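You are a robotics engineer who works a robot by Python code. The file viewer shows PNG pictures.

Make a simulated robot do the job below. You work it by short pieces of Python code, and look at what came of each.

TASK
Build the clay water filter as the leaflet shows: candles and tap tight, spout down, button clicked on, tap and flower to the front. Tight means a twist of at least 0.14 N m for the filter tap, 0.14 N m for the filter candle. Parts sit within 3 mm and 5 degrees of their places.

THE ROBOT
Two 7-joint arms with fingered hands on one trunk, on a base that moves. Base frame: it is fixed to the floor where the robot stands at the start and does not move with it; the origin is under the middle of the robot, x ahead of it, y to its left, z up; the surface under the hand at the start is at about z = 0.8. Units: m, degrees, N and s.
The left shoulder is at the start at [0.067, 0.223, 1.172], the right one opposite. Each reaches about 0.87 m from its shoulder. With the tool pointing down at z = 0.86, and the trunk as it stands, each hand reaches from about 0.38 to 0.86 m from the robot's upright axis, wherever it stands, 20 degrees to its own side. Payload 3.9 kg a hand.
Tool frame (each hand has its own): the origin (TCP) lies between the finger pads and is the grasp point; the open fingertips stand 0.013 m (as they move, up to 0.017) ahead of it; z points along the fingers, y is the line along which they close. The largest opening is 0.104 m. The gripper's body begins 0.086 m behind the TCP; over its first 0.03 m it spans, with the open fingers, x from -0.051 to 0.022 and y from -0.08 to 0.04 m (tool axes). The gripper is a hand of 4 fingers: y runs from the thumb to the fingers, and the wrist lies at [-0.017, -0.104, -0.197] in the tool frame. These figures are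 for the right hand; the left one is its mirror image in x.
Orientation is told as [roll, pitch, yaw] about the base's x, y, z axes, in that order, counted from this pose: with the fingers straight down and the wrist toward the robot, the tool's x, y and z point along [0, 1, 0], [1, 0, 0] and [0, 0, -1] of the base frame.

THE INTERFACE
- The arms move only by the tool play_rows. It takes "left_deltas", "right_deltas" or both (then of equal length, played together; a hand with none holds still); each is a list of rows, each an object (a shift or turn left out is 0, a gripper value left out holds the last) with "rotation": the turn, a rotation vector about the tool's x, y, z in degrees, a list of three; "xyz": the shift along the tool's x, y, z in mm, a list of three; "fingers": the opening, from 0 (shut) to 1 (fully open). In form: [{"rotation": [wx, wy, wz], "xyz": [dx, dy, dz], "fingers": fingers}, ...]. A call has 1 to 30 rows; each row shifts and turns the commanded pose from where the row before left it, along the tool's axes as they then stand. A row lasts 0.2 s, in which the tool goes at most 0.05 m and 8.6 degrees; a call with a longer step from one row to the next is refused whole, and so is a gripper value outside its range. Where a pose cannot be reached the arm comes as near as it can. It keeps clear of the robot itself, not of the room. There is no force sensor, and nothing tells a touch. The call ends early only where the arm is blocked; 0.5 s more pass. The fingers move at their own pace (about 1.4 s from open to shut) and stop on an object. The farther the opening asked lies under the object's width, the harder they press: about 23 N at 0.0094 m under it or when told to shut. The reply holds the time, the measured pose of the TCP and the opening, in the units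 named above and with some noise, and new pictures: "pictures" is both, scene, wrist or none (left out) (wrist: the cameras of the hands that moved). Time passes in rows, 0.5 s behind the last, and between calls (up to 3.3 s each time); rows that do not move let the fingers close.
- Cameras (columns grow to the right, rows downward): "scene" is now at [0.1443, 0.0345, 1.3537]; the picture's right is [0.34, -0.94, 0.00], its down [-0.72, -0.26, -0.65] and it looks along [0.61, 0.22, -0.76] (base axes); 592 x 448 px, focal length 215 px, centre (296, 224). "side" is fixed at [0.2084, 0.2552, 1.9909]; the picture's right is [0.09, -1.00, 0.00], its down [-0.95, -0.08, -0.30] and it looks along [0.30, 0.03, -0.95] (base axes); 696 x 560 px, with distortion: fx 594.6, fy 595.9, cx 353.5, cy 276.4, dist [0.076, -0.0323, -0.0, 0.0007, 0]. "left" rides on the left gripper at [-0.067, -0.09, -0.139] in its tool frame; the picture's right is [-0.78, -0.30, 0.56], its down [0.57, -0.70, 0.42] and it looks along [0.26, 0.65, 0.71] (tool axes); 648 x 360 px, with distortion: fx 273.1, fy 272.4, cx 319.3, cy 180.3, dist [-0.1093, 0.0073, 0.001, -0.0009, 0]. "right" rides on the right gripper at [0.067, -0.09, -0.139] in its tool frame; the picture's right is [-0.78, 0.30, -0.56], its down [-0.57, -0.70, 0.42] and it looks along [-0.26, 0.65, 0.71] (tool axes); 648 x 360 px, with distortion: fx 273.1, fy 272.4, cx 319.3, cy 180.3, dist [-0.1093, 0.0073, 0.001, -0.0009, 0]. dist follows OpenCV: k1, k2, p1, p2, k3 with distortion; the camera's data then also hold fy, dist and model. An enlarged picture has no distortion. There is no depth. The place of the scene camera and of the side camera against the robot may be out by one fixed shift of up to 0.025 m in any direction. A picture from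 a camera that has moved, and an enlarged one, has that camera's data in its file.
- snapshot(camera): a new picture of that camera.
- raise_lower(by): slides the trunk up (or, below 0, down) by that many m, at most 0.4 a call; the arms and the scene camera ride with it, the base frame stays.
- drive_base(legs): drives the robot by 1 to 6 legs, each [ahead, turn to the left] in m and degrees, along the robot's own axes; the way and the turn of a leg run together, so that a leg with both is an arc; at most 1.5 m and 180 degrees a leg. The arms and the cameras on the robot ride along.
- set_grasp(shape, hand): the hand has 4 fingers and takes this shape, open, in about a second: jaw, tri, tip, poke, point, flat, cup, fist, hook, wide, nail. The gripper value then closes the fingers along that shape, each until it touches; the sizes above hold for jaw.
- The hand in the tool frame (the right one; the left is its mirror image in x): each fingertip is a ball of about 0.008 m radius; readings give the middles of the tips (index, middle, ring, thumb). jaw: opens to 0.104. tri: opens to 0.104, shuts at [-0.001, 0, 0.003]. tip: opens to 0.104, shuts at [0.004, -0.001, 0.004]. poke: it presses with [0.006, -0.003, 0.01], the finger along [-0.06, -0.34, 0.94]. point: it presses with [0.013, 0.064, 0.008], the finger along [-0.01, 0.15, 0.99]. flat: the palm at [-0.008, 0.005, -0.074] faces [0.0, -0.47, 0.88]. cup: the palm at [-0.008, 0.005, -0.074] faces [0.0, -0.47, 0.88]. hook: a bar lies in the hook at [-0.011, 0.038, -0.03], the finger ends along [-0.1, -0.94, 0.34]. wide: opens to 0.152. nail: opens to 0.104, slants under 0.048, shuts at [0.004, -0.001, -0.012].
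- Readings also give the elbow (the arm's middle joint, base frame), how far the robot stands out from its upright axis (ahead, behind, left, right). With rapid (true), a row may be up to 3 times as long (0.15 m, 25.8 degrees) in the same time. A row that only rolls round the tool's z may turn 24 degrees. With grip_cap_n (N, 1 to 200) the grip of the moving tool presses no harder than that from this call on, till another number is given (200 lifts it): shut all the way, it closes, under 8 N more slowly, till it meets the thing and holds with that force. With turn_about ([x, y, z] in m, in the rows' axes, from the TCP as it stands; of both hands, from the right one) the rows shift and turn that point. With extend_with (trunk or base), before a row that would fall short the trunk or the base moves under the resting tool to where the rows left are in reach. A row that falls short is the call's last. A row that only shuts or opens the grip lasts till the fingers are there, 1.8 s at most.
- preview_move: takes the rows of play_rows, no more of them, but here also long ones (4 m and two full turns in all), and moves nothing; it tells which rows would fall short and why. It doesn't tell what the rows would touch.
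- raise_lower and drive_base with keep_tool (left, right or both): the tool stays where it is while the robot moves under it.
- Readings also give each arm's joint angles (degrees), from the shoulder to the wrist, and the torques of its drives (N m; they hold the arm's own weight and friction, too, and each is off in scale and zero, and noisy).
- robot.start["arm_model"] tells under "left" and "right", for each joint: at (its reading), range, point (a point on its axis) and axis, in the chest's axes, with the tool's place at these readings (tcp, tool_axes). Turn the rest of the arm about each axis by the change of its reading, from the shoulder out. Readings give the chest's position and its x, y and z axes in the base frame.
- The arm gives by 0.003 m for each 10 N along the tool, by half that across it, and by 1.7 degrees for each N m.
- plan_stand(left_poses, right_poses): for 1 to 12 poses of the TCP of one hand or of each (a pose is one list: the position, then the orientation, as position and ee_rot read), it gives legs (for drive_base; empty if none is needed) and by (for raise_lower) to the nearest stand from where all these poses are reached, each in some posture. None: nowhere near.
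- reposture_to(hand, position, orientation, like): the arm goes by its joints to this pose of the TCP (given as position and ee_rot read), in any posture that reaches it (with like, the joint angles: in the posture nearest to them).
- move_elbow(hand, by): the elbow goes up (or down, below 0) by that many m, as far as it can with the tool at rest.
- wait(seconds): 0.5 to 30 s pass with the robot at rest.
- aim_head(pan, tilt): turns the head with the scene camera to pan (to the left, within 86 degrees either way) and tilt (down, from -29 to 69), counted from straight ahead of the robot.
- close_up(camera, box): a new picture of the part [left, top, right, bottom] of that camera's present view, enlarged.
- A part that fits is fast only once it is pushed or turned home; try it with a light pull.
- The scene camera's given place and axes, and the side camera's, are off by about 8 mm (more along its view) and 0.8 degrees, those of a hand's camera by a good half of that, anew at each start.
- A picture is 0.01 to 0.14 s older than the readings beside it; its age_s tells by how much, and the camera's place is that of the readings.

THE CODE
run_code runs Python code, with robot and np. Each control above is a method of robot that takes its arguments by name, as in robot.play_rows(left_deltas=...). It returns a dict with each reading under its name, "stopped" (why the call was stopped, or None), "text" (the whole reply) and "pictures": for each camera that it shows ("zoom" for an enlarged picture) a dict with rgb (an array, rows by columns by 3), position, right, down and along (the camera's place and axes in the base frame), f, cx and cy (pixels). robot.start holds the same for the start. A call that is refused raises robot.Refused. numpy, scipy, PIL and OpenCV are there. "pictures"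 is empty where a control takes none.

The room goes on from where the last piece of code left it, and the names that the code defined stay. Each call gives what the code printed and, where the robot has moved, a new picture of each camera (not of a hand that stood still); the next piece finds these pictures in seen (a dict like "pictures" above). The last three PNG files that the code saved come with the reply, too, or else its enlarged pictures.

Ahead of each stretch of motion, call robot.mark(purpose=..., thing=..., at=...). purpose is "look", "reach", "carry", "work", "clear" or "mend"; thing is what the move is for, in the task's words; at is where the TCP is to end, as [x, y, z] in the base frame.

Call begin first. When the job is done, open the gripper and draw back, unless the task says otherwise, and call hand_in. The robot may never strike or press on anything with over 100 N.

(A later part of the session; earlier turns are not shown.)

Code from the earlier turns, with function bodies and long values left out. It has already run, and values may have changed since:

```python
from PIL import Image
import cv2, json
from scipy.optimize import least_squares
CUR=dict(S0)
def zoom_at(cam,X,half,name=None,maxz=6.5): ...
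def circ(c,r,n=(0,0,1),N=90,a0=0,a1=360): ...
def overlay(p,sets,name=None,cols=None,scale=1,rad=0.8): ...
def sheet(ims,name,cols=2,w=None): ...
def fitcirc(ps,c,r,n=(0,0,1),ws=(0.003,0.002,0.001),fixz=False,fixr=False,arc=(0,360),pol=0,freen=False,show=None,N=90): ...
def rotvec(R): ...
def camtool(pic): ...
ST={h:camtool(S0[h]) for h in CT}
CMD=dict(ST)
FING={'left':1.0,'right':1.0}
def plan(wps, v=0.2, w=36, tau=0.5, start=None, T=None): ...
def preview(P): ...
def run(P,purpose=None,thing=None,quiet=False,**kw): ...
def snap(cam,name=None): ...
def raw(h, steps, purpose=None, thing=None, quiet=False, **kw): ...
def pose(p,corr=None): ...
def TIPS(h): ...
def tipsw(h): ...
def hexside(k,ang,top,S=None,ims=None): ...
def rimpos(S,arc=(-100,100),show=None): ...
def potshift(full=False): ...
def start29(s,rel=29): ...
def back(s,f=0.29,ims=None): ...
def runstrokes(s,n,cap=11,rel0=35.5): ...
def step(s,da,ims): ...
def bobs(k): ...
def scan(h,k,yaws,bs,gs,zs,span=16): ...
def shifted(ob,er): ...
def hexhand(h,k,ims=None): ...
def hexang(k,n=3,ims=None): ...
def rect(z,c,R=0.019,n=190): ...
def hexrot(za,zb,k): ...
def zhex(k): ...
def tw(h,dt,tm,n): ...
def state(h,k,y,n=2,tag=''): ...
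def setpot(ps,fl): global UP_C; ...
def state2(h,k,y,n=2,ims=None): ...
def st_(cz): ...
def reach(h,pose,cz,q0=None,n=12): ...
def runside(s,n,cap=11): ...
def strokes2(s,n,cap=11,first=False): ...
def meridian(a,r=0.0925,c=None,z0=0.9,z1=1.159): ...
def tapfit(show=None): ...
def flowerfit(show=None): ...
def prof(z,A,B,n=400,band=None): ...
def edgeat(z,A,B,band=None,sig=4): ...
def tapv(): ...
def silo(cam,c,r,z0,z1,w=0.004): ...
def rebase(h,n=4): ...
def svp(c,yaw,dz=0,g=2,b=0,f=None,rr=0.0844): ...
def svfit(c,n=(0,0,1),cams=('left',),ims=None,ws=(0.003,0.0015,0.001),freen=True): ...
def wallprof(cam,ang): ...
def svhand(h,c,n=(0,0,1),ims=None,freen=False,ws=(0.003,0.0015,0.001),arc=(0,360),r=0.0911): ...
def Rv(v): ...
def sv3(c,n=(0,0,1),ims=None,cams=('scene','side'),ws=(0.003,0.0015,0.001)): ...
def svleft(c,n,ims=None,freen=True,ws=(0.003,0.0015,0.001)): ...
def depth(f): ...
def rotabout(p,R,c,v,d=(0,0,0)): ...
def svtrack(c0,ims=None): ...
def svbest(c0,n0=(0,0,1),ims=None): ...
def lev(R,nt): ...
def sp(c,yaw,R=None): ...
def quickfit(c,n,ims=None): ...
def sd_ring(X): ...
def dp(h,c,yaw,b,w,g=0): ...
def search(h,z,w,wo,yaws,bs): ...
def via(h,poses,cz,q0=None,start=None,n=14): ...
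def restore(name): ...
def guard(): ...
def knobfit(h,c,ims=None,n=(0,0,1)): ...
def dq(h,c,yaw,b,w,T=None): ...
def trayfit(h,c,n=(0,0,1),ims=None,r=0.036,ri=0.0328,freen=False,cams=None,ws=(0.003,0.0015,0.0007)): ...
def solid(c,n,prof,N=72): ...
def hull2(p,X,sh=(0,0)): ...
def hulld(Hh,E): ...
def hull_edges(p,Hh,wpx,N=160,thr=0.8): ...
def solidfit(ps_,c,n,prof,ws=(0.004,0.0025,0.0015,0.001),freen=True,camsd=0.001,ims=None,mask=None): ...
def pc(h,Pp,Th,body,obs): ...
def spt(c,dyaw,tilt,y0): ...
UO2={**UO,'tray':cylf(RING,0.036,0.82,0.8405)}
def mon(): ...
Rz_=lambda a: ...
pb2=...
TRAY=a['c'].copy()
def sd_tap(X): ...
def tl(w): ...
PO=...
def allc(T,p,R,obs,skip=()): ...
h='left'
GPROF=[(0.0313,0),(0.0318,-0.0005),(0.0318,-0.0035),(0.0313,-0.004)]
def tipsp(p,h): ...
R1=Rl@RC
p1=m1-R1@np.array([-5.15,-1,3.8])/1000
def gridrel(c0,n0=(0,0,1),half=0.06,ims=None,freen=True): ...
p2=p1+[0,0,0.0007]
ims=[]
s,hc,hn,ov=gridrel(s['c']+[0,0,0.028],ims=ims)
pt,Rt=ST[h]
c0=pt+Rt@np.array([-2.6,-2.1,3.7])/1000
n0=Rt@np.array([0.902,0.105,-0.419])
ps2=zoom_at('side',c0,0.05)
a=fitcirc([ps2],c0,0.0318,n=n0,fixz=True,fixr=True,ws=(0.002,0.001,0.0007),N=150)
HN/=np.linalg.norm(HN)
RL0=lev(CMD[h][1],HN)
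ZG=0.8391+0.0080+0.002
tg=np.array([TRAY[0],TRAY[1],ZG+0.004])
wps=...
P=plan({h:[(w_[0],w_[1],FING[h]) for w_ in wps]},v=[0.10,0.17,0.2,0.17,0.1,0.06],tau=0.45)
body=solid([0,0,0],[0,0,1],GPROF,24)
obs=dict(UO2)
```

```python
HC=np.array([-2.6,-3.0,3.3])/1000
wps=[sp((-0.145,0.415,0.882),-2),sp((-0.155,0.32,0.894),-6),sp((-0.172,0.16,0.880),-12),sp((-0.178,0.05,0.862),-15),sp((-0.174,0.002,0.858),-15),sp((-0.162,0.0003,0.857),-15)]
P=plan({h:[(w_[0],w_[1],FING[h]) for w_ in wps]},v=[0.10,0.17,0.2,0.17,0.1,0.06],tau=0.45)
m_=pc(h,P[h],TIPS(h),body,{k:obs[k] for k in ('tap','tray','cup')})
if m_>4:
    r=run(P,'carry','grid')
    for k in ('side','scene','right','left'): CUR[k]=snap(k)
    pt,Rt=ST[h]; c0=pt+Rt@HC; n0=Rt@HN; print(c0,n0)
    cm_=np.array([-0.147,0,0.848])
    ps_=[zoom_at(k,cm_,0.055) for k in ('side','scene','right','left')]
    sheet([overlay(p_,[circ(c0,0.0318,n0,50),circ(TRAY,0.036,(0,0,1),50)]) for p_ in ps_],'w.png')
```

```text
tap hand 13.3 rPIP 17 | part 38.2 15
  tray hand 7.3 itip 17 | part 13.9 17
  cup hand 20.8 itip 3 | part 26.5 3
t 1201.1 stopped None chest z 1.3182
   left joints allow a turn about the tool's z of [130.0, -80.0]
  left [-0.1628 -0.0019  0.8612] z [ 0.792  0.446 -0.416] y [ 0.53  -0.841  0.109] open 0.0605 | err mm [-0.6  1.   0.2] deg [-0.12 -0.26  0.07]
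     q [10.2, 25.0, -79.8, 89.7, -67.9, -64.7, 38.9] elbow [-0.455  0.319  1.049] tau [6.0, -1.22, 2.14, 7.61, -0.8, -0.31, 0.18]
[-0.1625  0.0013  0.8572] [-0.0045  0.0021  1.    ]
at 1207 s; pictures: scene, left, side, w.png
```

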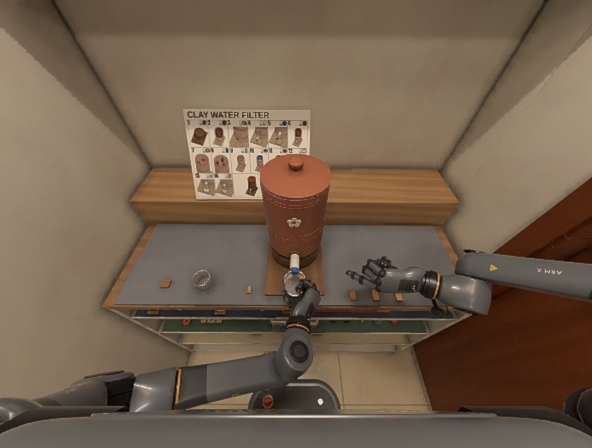

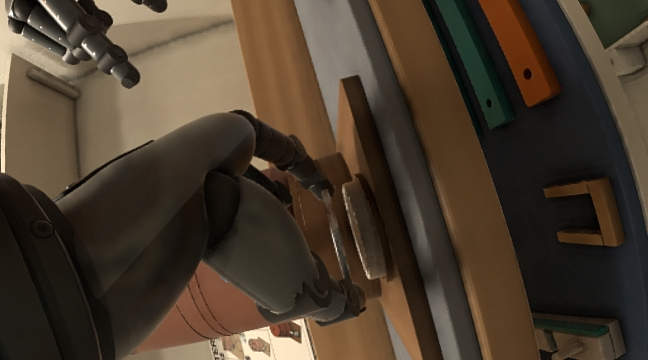

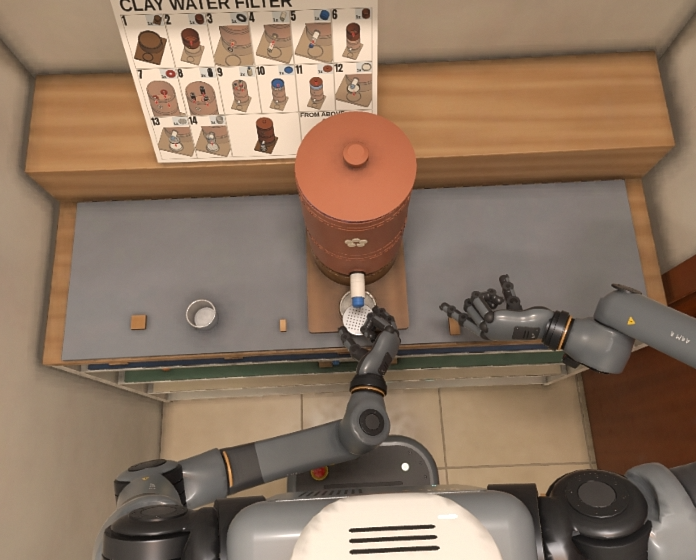

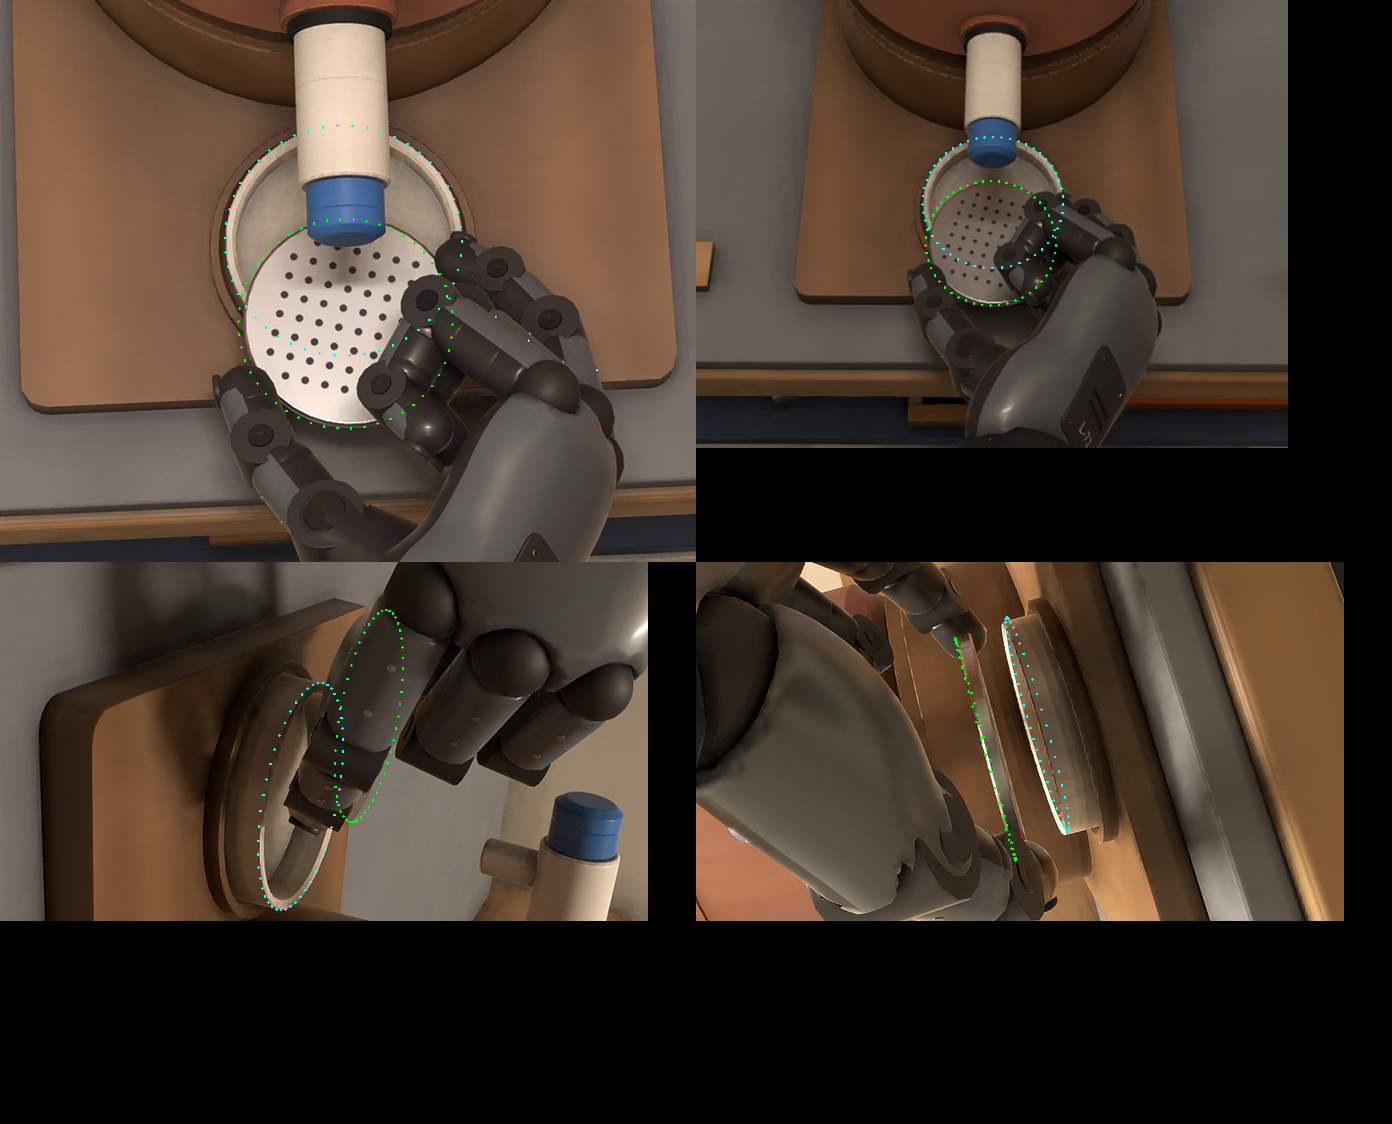

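```python
def gfit(c0,n0=(0,0,1),arc=(20,160),ims=None,fixz=False):
    ps_=[zoom_at(k,c0,0.045,maxz=7) for k in ('side','scene')]
    out=[]
    a=fitcirc(ps_,c0,0.0318,n=n0,fixr=True,fixz=fixz,ws=(0.0025,0.0012,0.0007),N=150)
    if ims is not None: ims+=[overlay(p_,[circ(a['c'],0.0318,n0,50),E]) for p_,E in a['E']]
    return a,ps_
ims=[]; a,ps_=gfit(c0+[0,-0.0015,0],n0,ims=ims); print(a['c'],a['med'])
a2=fitcirc(ps_,c0+[0,-0.0015,-0.001],0.0318,n=n0,fixr=True,fixz=True,ws=(0.0025,0.0012,0.0007),N=150); print('fixz',a2['c'],a2['med'])
sheet(ims,'w.png')
```

```text
[-0.1605 -0.0006  0.854 ] 0.18845303202918753
fixz [-0.1613 -0.0008  0.8562] 0.2278795018808233
at 1210 s; pictures: w.png
```

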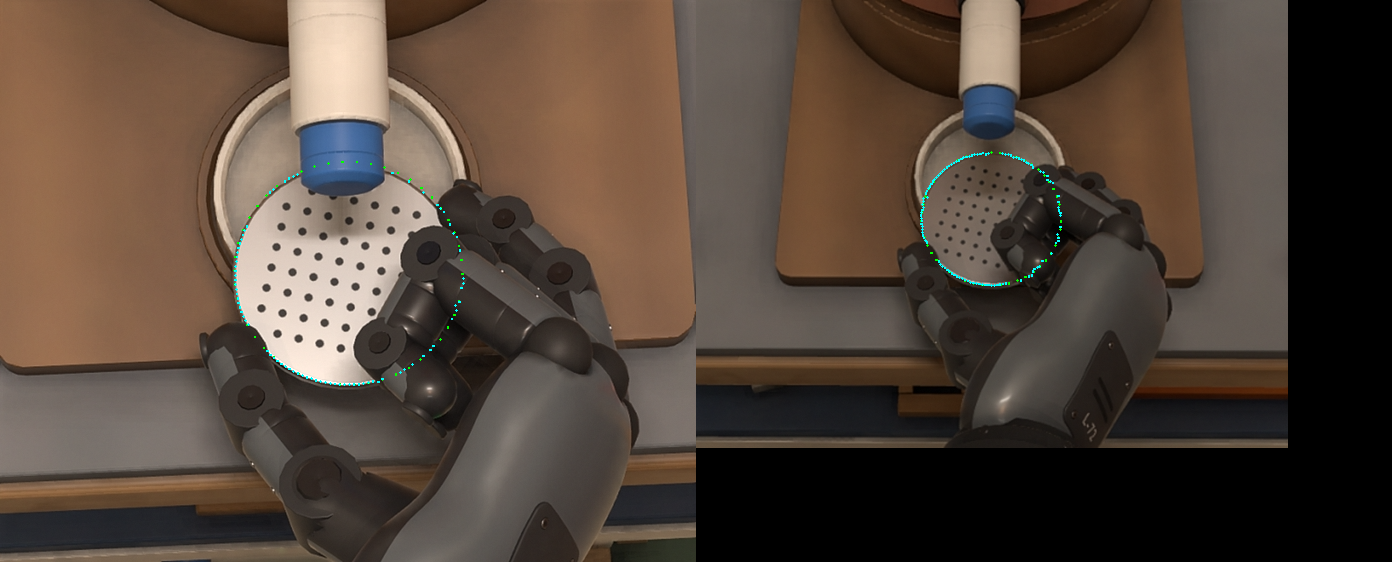

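```python
def gtop(c0,ims=None,cams=('side',),n0=(0,0,1)):
    out=[]
    for k in cams:
        p_=zoom_at(k,c0,0.04,maxz=7)
        a=fitcirc([p_],c0,0.0313,n=n0,fixz=True,pol=-1,ws=(0.002,0.001,0.0006),N=240)
        b=fitcirc([p_],a['c'],0.0313,n=n0,fixz=True,fixr=True,pol=-1,ws=(0.001,0.0006),N=240)
        print(k,'free r',a['c'].round(4),round(a['r'],4),'fix r',b['c'].round(4),'med %.2f'%b['med']); out.append((a,b))
        if ims is not None: ims.append(overlay(p_,[circ(a['c'],a['r'],n0,40),a['E'][0][1]],scale=1.4,rad=0.7))
    return out
ims=[]; o=gtop(np.array([-0.1613,-0.0008,0.8562]),ims,('side','scene'))
pl_=zoom_at('left',TRAY+[0,0,0.004],0.045); sT=fitcirc([pl_],TRAY,0.036,fixr=True,ws=(0.002,0.001,0.0006),N=200); print('tray in left',sT['c'])
sheet(ims,'w.png')
```

```text
side free r [-0.1616 -0.0001  0.8562] 0.0311 fix r [-0.1616 -0.0003  0.8562] med 0.12
scene free r [-0.1622 -0.0002  0.8562] 0.0309 fix r [-0.1624 -0.0005  0.8562] med 0.30
tray in left [-0.1315  0.0014  0.841 ]
at 1213 s; pictures: w.png
```

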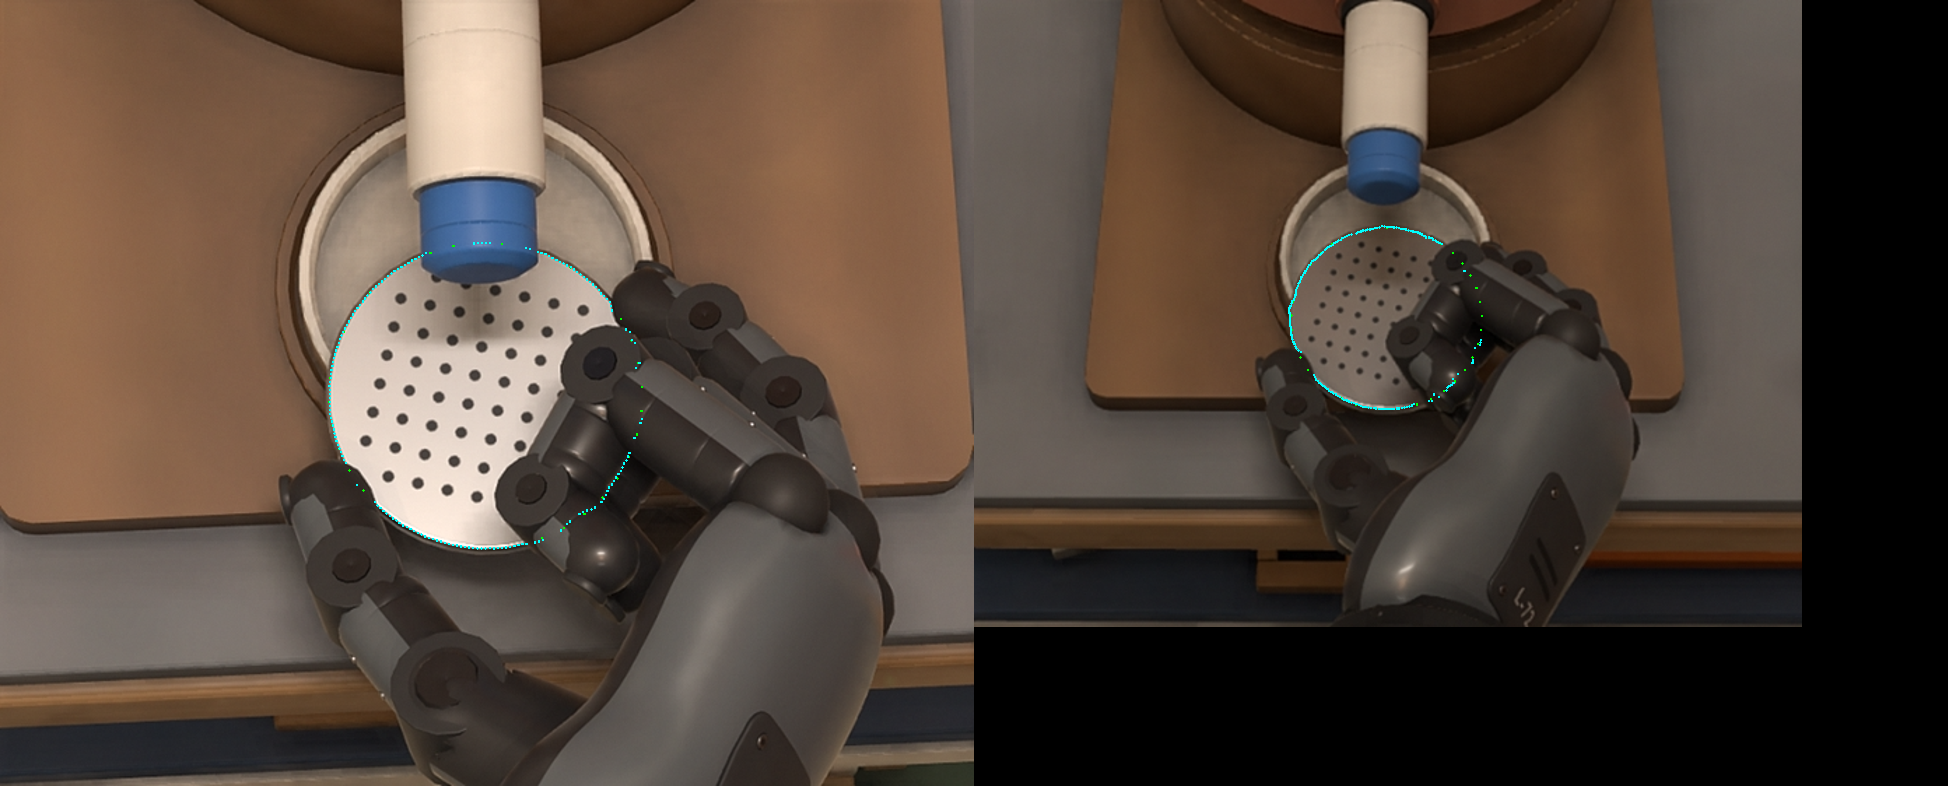

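```python
def dots(p_,c,rmax=0.029):
    G=cv2.GaussianBlur(cv2.cvtColor(p_['rgb'],cv2.COLOR_RGB2GRAY).astype(np.float32),(0,0),0.7); k=p_['f']/np.linalg.norm(np.array(c)-pose(p_)[1])/1000
    B=cv2.morphologyEx(G,cv2.MORPH_CLOSE,cv2.getStructuringElement(cv2.MORPH_ELLIPSE,(int(4*k)|1,int(4*k)|1))); D=(B-G)/np.maximum(B,1)
    n,Lb,st,ce=cv2.connectedComponentsWithStats((D>0.3).astype(np.uint8)); out=[]; R,t=pose(p_)
    for i in range(1,n):
        A_=st[i,4]/k/k
        if 1.3<A_<6 and max(st[i,2:4])<3.2*k and B[int(ce[i,1]),int(ce[i,0])]>70:
            d=R@np.array([(ce[i,0]-p_['cx'])/p_['f'],(ce[i,1]-p_['cy'])/p_['f'],1]); X=t+d*(c[2]-t[2])/d[2]
            if np.hypot(*(X-c)[:2])<rmax: out.append(X[:2])
    return np.array(out)
def patfit(p_,c,ang0,pitch=0.006):
    X=dots(p_,c); x=np.array([c[0],c[1],ang0,pitch])
    for it in range(4):
        Rm=np.array([[np.cos(x[2]),-np.sin(x[2])],[np.sin(x[2]),np.cos(x[2])]]); ij=np.round(((X-x[:2])@Rm)/x[3]-0.5)+0.5
        f=lambda y:((X-y[:2])@np.array([[np.cos(y[2]),-np.sin(y[2])],[np.sin(y[2]),np.cos(y[2])]])-ij*y[3]).ravel()*1000
        o=least_squares(f,x,loss='cauchy',f_scale=0.2,x_scale=[1e-3,1e-3,0.03,1e-4]); x=o.x
    return x,len(X),float(np.median(np.abs(o.fun))),ij
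cg=np.array([-0.1614,-0.0001,0.8553])
for k in ('side','scene'):
    p_=zoom_at(k,cg,0.04,maxz=7); x,n_,m_,ij=patfit(p_,cg,np.radians(-16)); print(k,x[:2].round(4),np.degrees(x[2]).round(1),round(x[3],5),n_,round(m_,2),ij.min(0),ij.max(0))
pC,RC=CMD[h]; d=np.array([0.0290,0.0004,-0.0038])
P=plan({h:[(pC+d*[0.6,0.6,0.9],RC,FING[h]),(pC+d,RC,FING[h])]},v=[0.05,0.03],tau=0.3)
r=run(P,'carry','grid')
for k in ('side','scene','left'): CUR[k]=snap(k)
cg2=cg+d
for k in ('side','scene'):
    p_=zoom_at(k,cg2,0.04,maxz=7); x,n_,m_,ij=patfit(p_,cg2,np.radians(-16)); print(k,x[:2].round(4),np.degrees(x[2]).round(1),round(x[3],5),n_,round(m_,2))
ims=[]; o=gtop(cg2,ims,('side','scene'))
pl_=zoom_at('left',TRAY+[0,0,0.004],0.045); sT=fitcirc([pl_],TRAY+[0,0,0.0015],0.036,fixr=True,ws=(0.002,0.001,0.0006),N=200); pt,Rt=camtool(pl_); print('tray in left',sT['c'],'grid',pt+Rt@HC)
sheet(ims+[overlay(pl_,[circ(sT['c'],0.036,(0,0,1),40)],scale=1.5)],'w.png')
```

```text
side [-0.1611 -0.0001] -16.0 0.00599 49 0.02 [-3.5 -3.5] [4.5 3.5]
scene [-0.161  -0.0002] -16.1 0.00598 38 0.05 [-3.5 -1.5] [3.5 3.5]
t 1218.3 stopped None chest z 1.3182
   left joints allow a turn about the tool's z of [130.0, -70.0]
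  left [-0.1342 -0.0046  0.8574] z [ 0.791  0.446 -0.418] y [ 0.531 -0.84   0.11 ] open 0.0607 | err mm [-1.  -2.1  0.1] deg [-0.24 -0.18  0.12]
     q [12.6, 23.9, -77.8, 86.5, -66.1, -61.9, 39.6] elbow [-0.442  0.311  1.049] tau [6.71, -1.97, 2.35, 6.91, -0.8, -0.37, 0.19]
side [-0.131  -0.0001] -16.0 0.00599 24 0.02
scene [-0.1308 -0.0001] -15.8 0.00598 19 0.04
side free r [-0.1313 -0.      0.8515] 0.0311 fix r [-0.1313 -0.0003  0.8515] med 0.10
scene free r [-0.1314 -0.0001  0.8515] 0.0311 fix r [-0.1314 -0.0003  0.8515] med 0.22
tray in left [-0.1303 -0.0012  0.8407] grid [-0.1339 -0.0013  0.8532]
at 1225 s; pictures: scene, left, side, w.png
```

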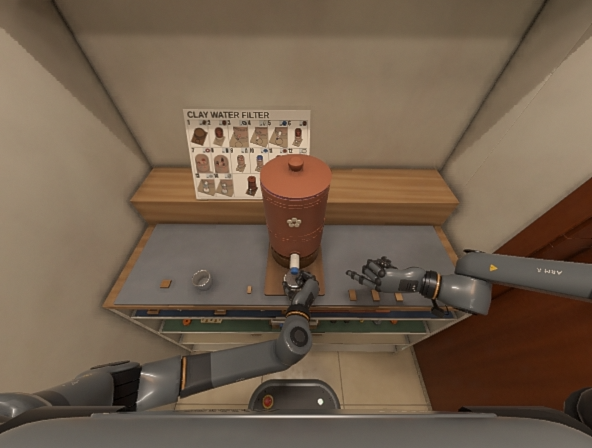

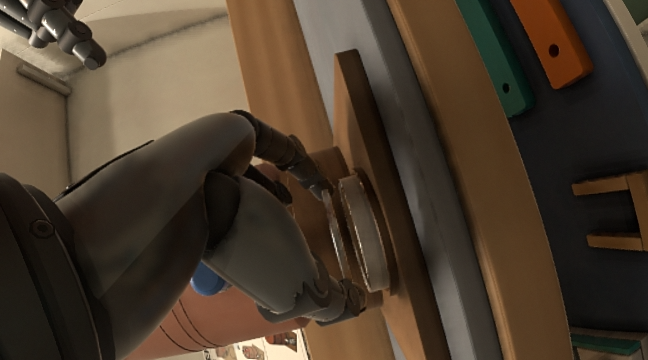

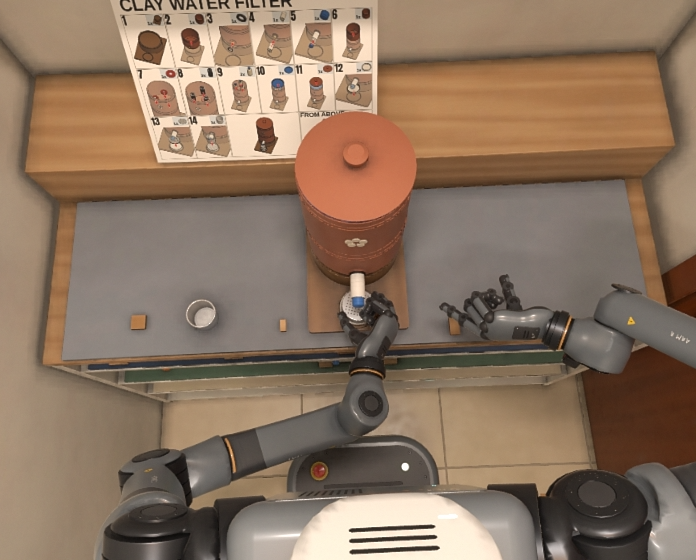

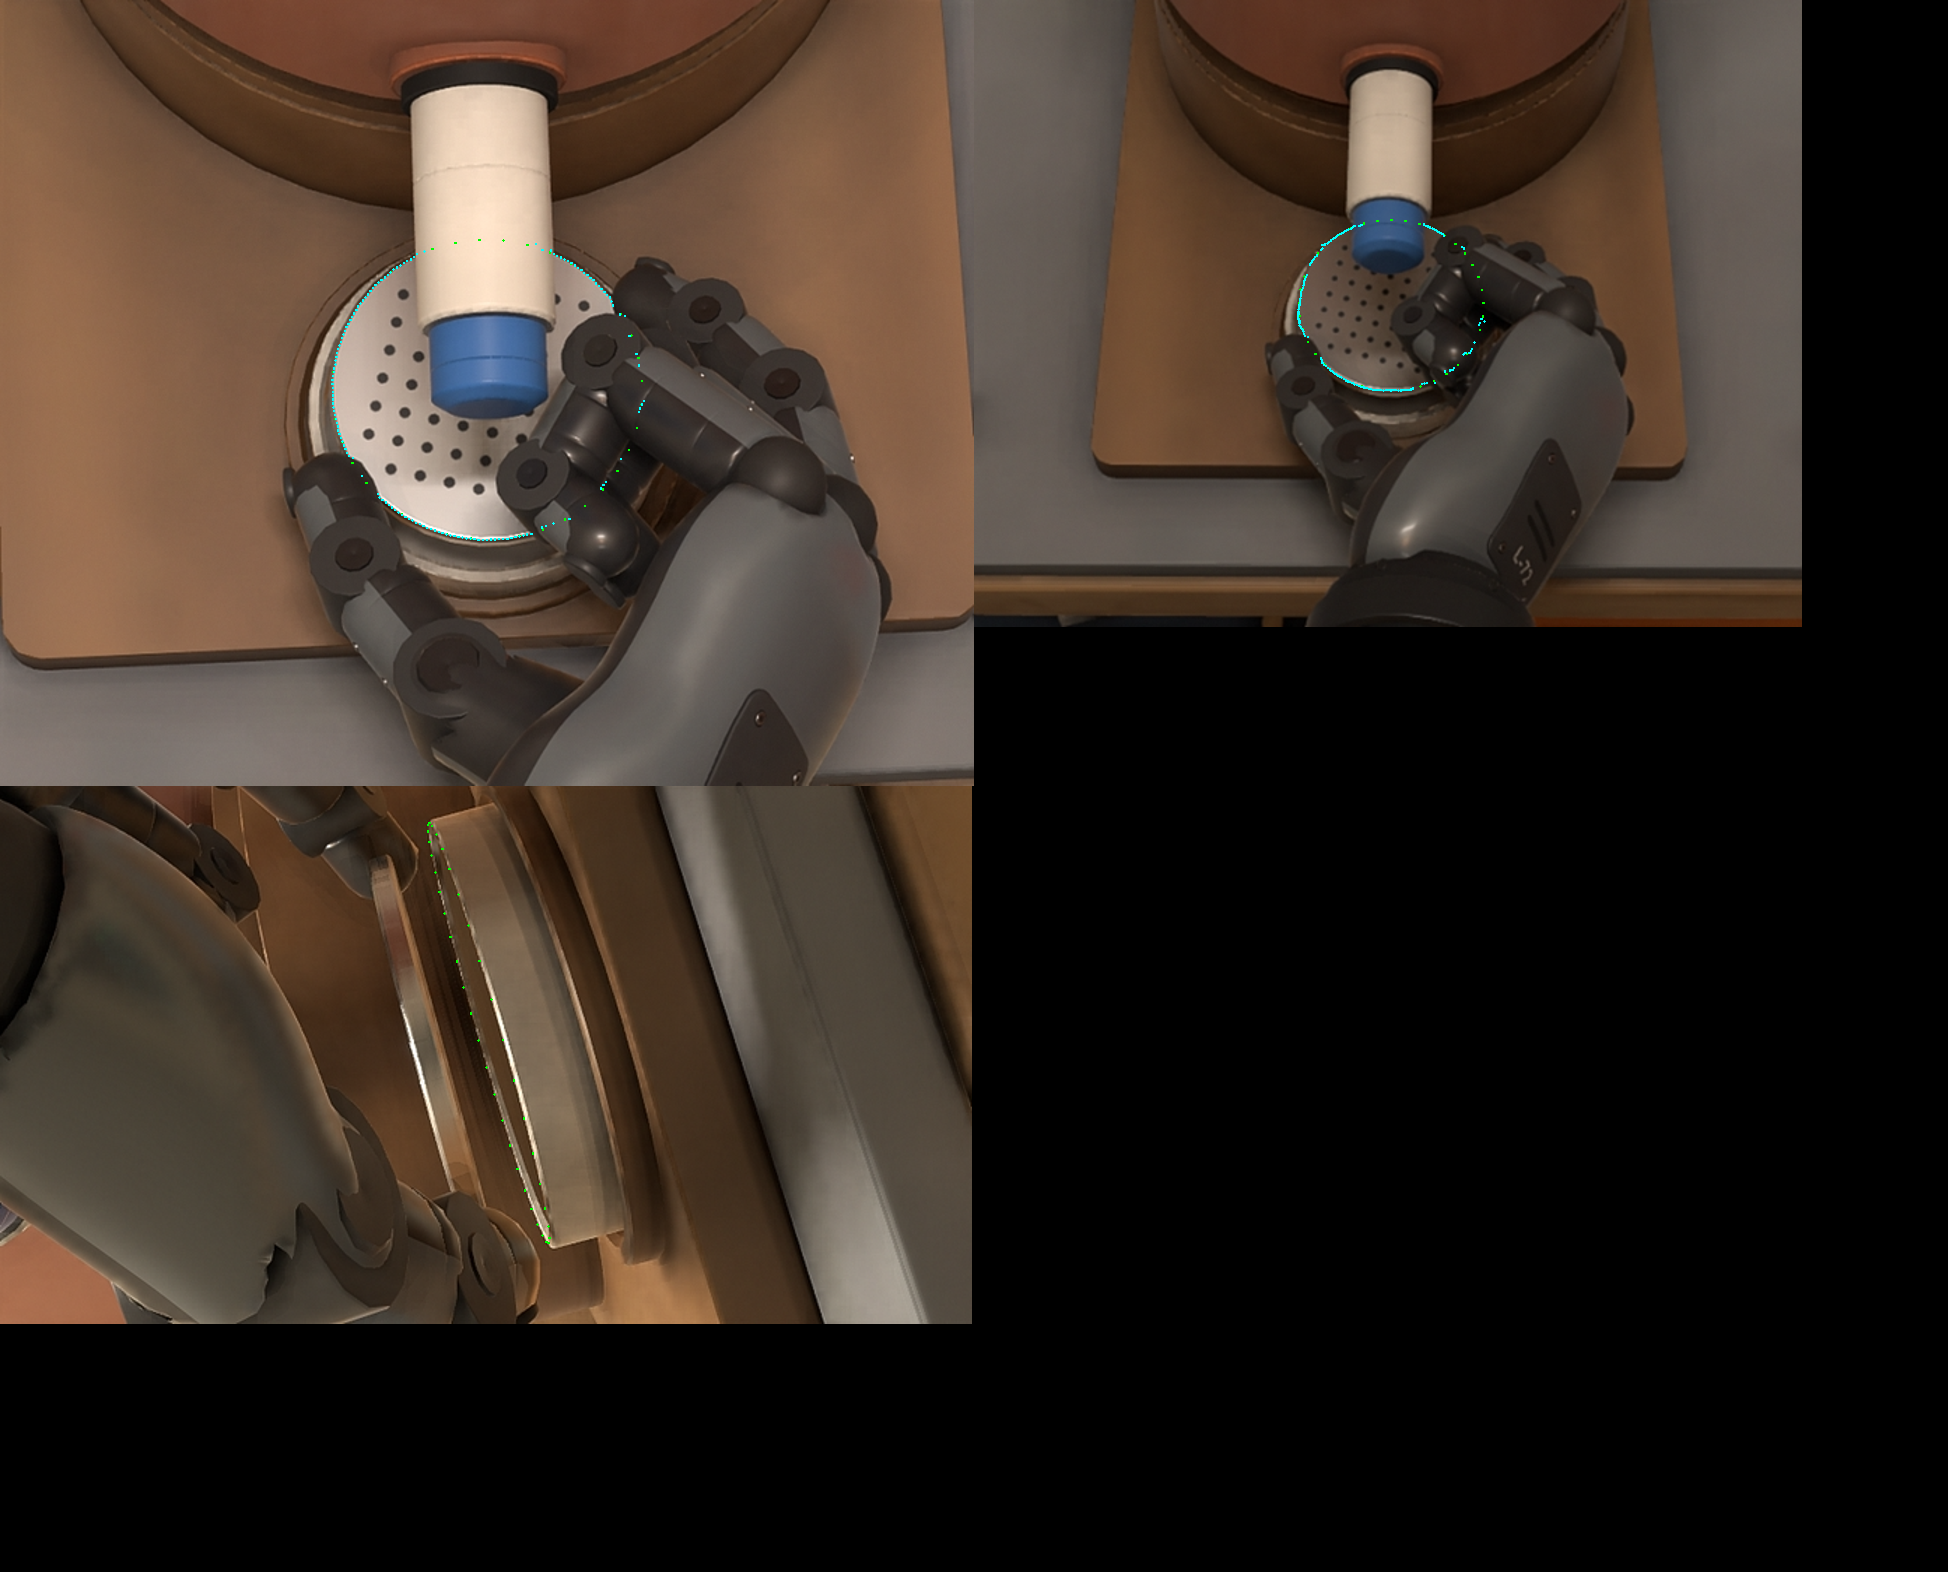

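```python
ims=[]
for r0,pol in ((0.0357,-1),(0.0331,1)):
    a=fitcirc([pb2],TRAY,r0,fixz=True,pol=pol,ws=(0.0012,0.0008,0.0005),N=300); print(pol,a['c'].round(5),round(a['r'],5),round(a['med'],3))
    ims.append(overlay(pb2,[circ(a['c'],a['r'],(0,0,1),40),a['E'][0][1]],scale=2.5,rad=0.8).crop((520,380,1240,1080)))
sheet(ims,'w.png')
```

```text
-1 [-0.1324  0.0003  0.839 ] 0.03592 0.069
1 [-0.1331  0.0004  0.839 ] 0.03321 0.158
at 1225 s; pictures: w.png
```

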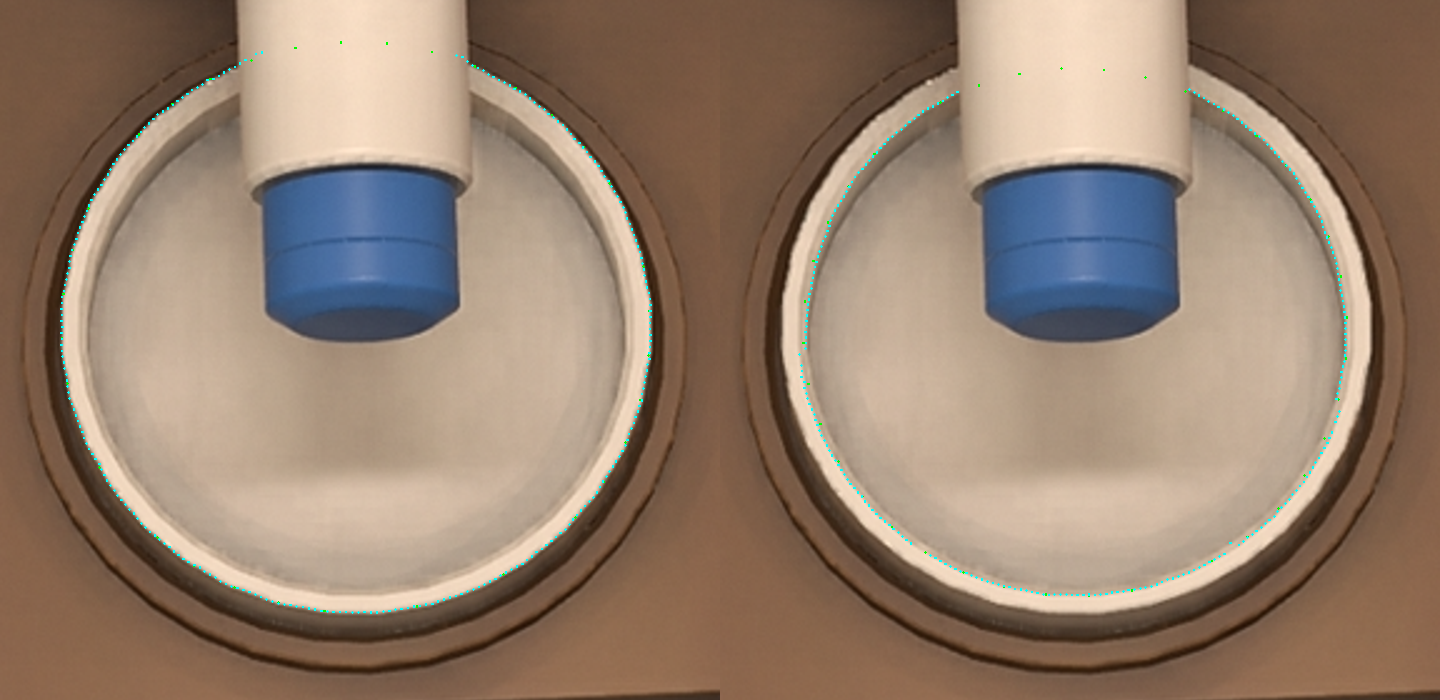

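```python
TRAY=np.array([-0.1326,0.0003,0.8391])
def gpos(c):
    out=[]
    for k in ('side','scene'):
        p_=zoom_at(k,c,0.04,maxz=7); x,n_,m_,ij=patfit(p_,c,np.radians(-16)); R,t=pose(p_); X=np.array([x[0],x[1],c[2]]); out.append((t,(X-t)/np.linalg.norm(X-t),X,n_,m_))
    A=sum(np.eye(3)-np.outer(o[1],o[1]) for o in out); b=sum((np.eye(3)-np.outer(o[1],o[1]))@o[0] for o in out); X=np.linalg.solve(A,b)
    print('side',out[0][2].round(4),out[0][3],'scene',out[1][2].round(4),out[1][3],'stereo',X.round(4),'| off tray mm',((out[0][2]-TRAY)*1000).round(1)); return out[0][2],X
pC,RC=CMD[h]; d=np.array([-0.0016,0.0004,-0.0021])
r=raw(h,[(pC+d*0.6,RC,None),(pC+d,RC,None)],'carry','grid')
cg3=np.array([-0.1326,0.0003,0.8497]); gpos(cg3)
CUR['left']=snap('left'); pl_=zoom_at('left',TRAY+[0,0,0.004],0.05); Image.fromarray(pl_['rgb']).resize((1296,720),Image.BICUBIC).save('w.png')
```

```text
t 1227.2 stopped None chest z 1.3182
   left joints allow a turn about the tool's z of [120.0, -70.0]
  left [-0.1339 -0.0038  0.8547] z [ 0.792  0.446 -0.418] y [ 0.53  -0.841  0.108] open 0.0607 | err mm [ 0.9 -1.7 -0.5] deg [-0.08 -0.14  0.05]
     q [12.4, 23.9, -78.0, 86.2, -66.5, -61.9, 40.0] elbow [-0.441  0.312  1.048] tau [6.23, -1.88, 2.4, 7.51, -0.79, -0.57, 0.09]
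   tips [[-10.2, 34.0, 4.2], [10.7, -2.6, -58.4], [29.2, -4.9, -63.8], [-0.4, -40.2, 2.5]]
side [-0.1327  0.0005  0.8497] 28 scene [-0.1327  0.0005  0.8497] 20 stereo [-0.1328  0.0005  0.8499] | off tray mm [-0.1  0.2 10.6]
at 1231 s; pictures: scene, side, w.png
```

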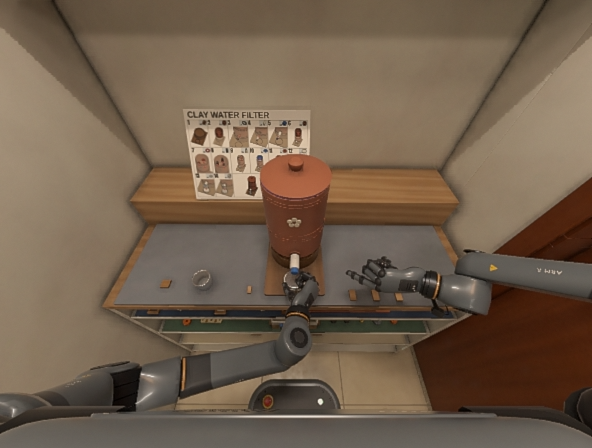

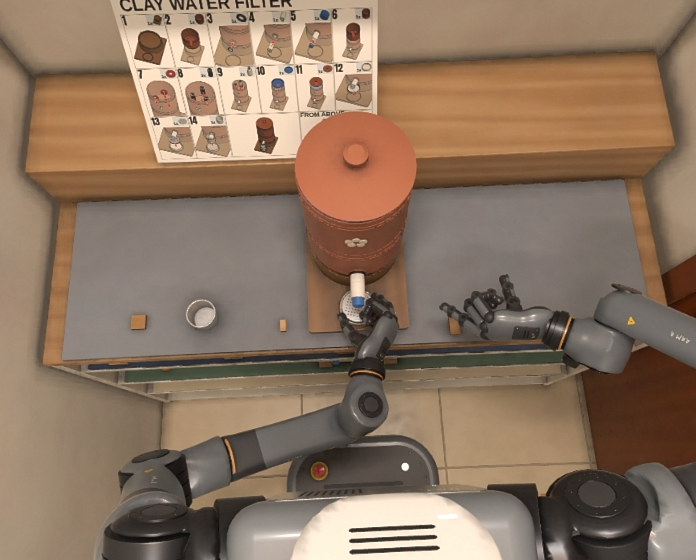

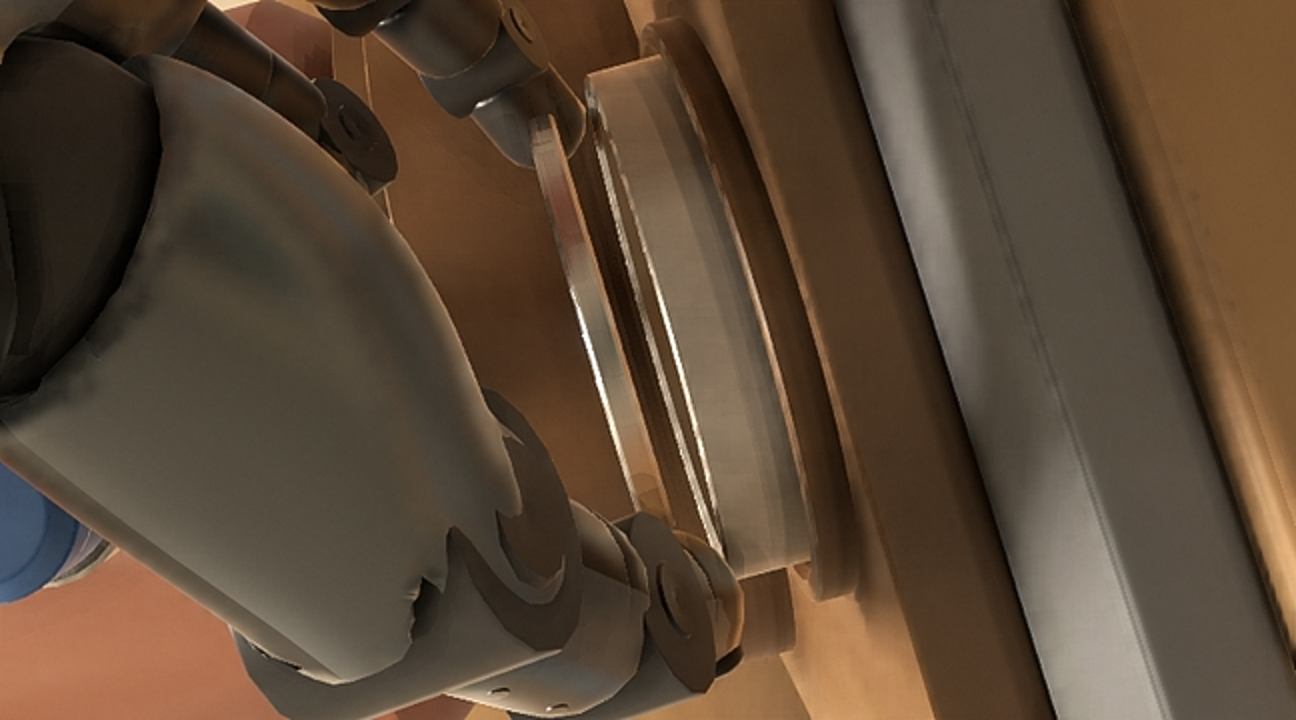

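```python
r=raw(h,[(None,None,None),(None,None,None)],'carry','grid',grip_cap_n=2)
gpos(cg3)
CUR['left']=snap('left'); pl_=zoom_at('left',TRAY+[0,0,0.004],0.05); Image.fromarray(pl_['rgb']).resize((1296,720),Image.BICUBIC).save('w.png')
```

```text
t 1232.9 stopped None chest z 1.3182
   left joints allow a turn about the tool's z of [120.0, -70.0]
  left [-0.134  -0.0038  0.8547] z [ 0.792  0.446 -0.418] y [ 0.53  -0.841  0.107] open 0.0618 | err mm [ 0.9 -1.7 -0.5] deg [-0.08 -0.14  0.05]
     q [12.5, 23.9, -78.0, 86.2, -66.5, -61.9, 40.1] elbow [-0.441  0.312  1.048] tau [6.52, -1.76, 2.45, 7.39, -0.73, -0.41, 0.16]
   tips [[-9.5, 35.0, 3.5], [11.3, -3.0, -54.4], [30.5, -6.2, -62.4], [-0.3, -40.6, 3.1]]
side [-0.1327  0.0005  0.8497] 27 scene [-0.1326  0.0004  0.8497] 18 stereo [-0.1327  0.0004  0.8499] | off tray mm [-0.1  0.2 10.6]
at 1237 s; pictures: scene, side, w.png
```

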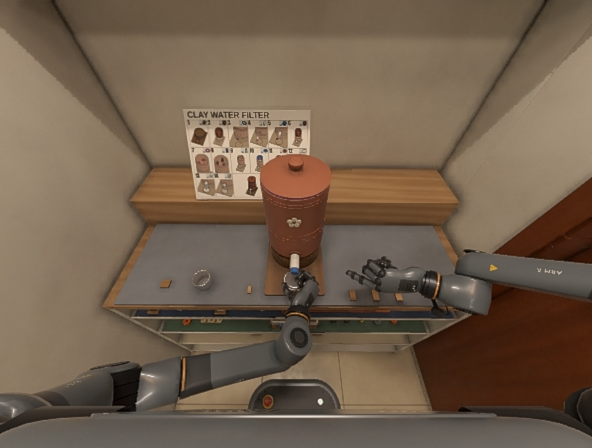

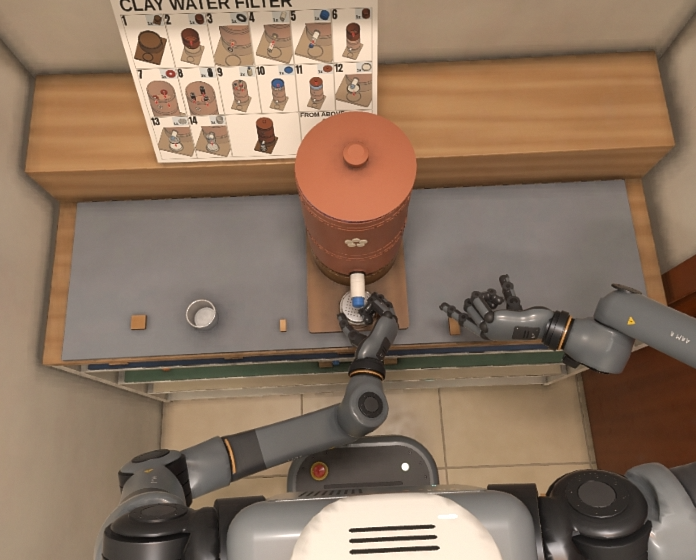

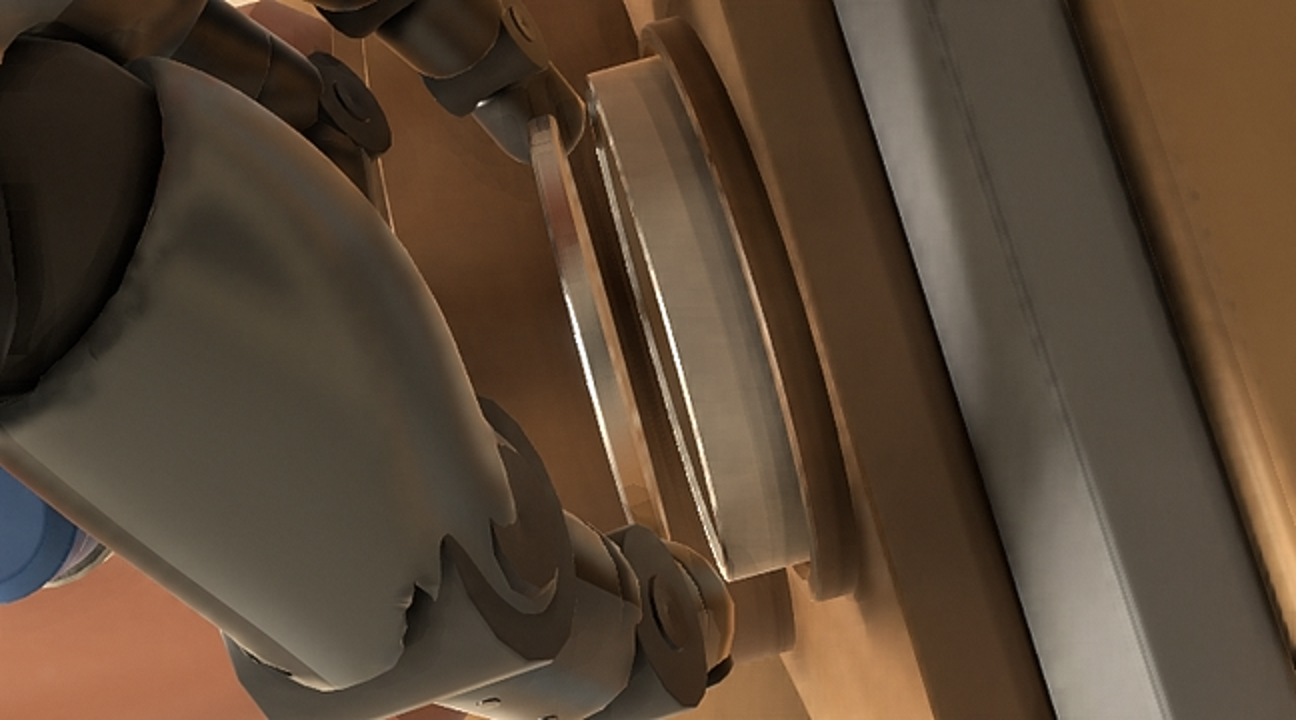

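```python
r=raw(h,[(None,None,0.72),(None,None,None)],'clear','grid')
for k in ('side','scene','left','right'): CUR[k]=snap(k)
cg4=np.array([-0.1326,0.0003,0.832])
try: gpos(cg4)
except Exception as e: print(e)
sheet([zoom_at(k,TRAY,0.048) for k in ('side','scene','right','left')],'w.png')
```

```text
t 1239.2 stopped None chest z 1.3182
   left joints allow a turn about the tool's z of [120.0, -70.0]
  left [-0.134  -0.0038  0.8548] z [ 0.792  0.446 -0.418] y [ 0.53  -0.841  0.108] open 0.0762 | err mm [ 0.9 -1.7 -0.4] deg [-0.08 -0.14  0.05]
     q [12.5, 23.9, -78.0, 86.2, -66.5, -61.9, 40.1] elbow [-0.441  0.312  1.048] tau [6.44, -1.52, 2.46, 7.17, -0.67, -0.41, 0.15]
   tips [[-10.7, 43.5, 4.4], [11.4, -2.1, -46.1], [29.8, -7.0, -53.9], [-0.3, -46.0, 2.9]]
side [-0.1321  0.0016  0.832 ] 29 scene [-0.1321  0.0015  0.832 ] 27 stereo [-0.1321  0.0015  0.832 ] | off tray mm [ 0.5  1.3 -7.1]
at 1246 s; pictures: scene, left, side, w.png
```

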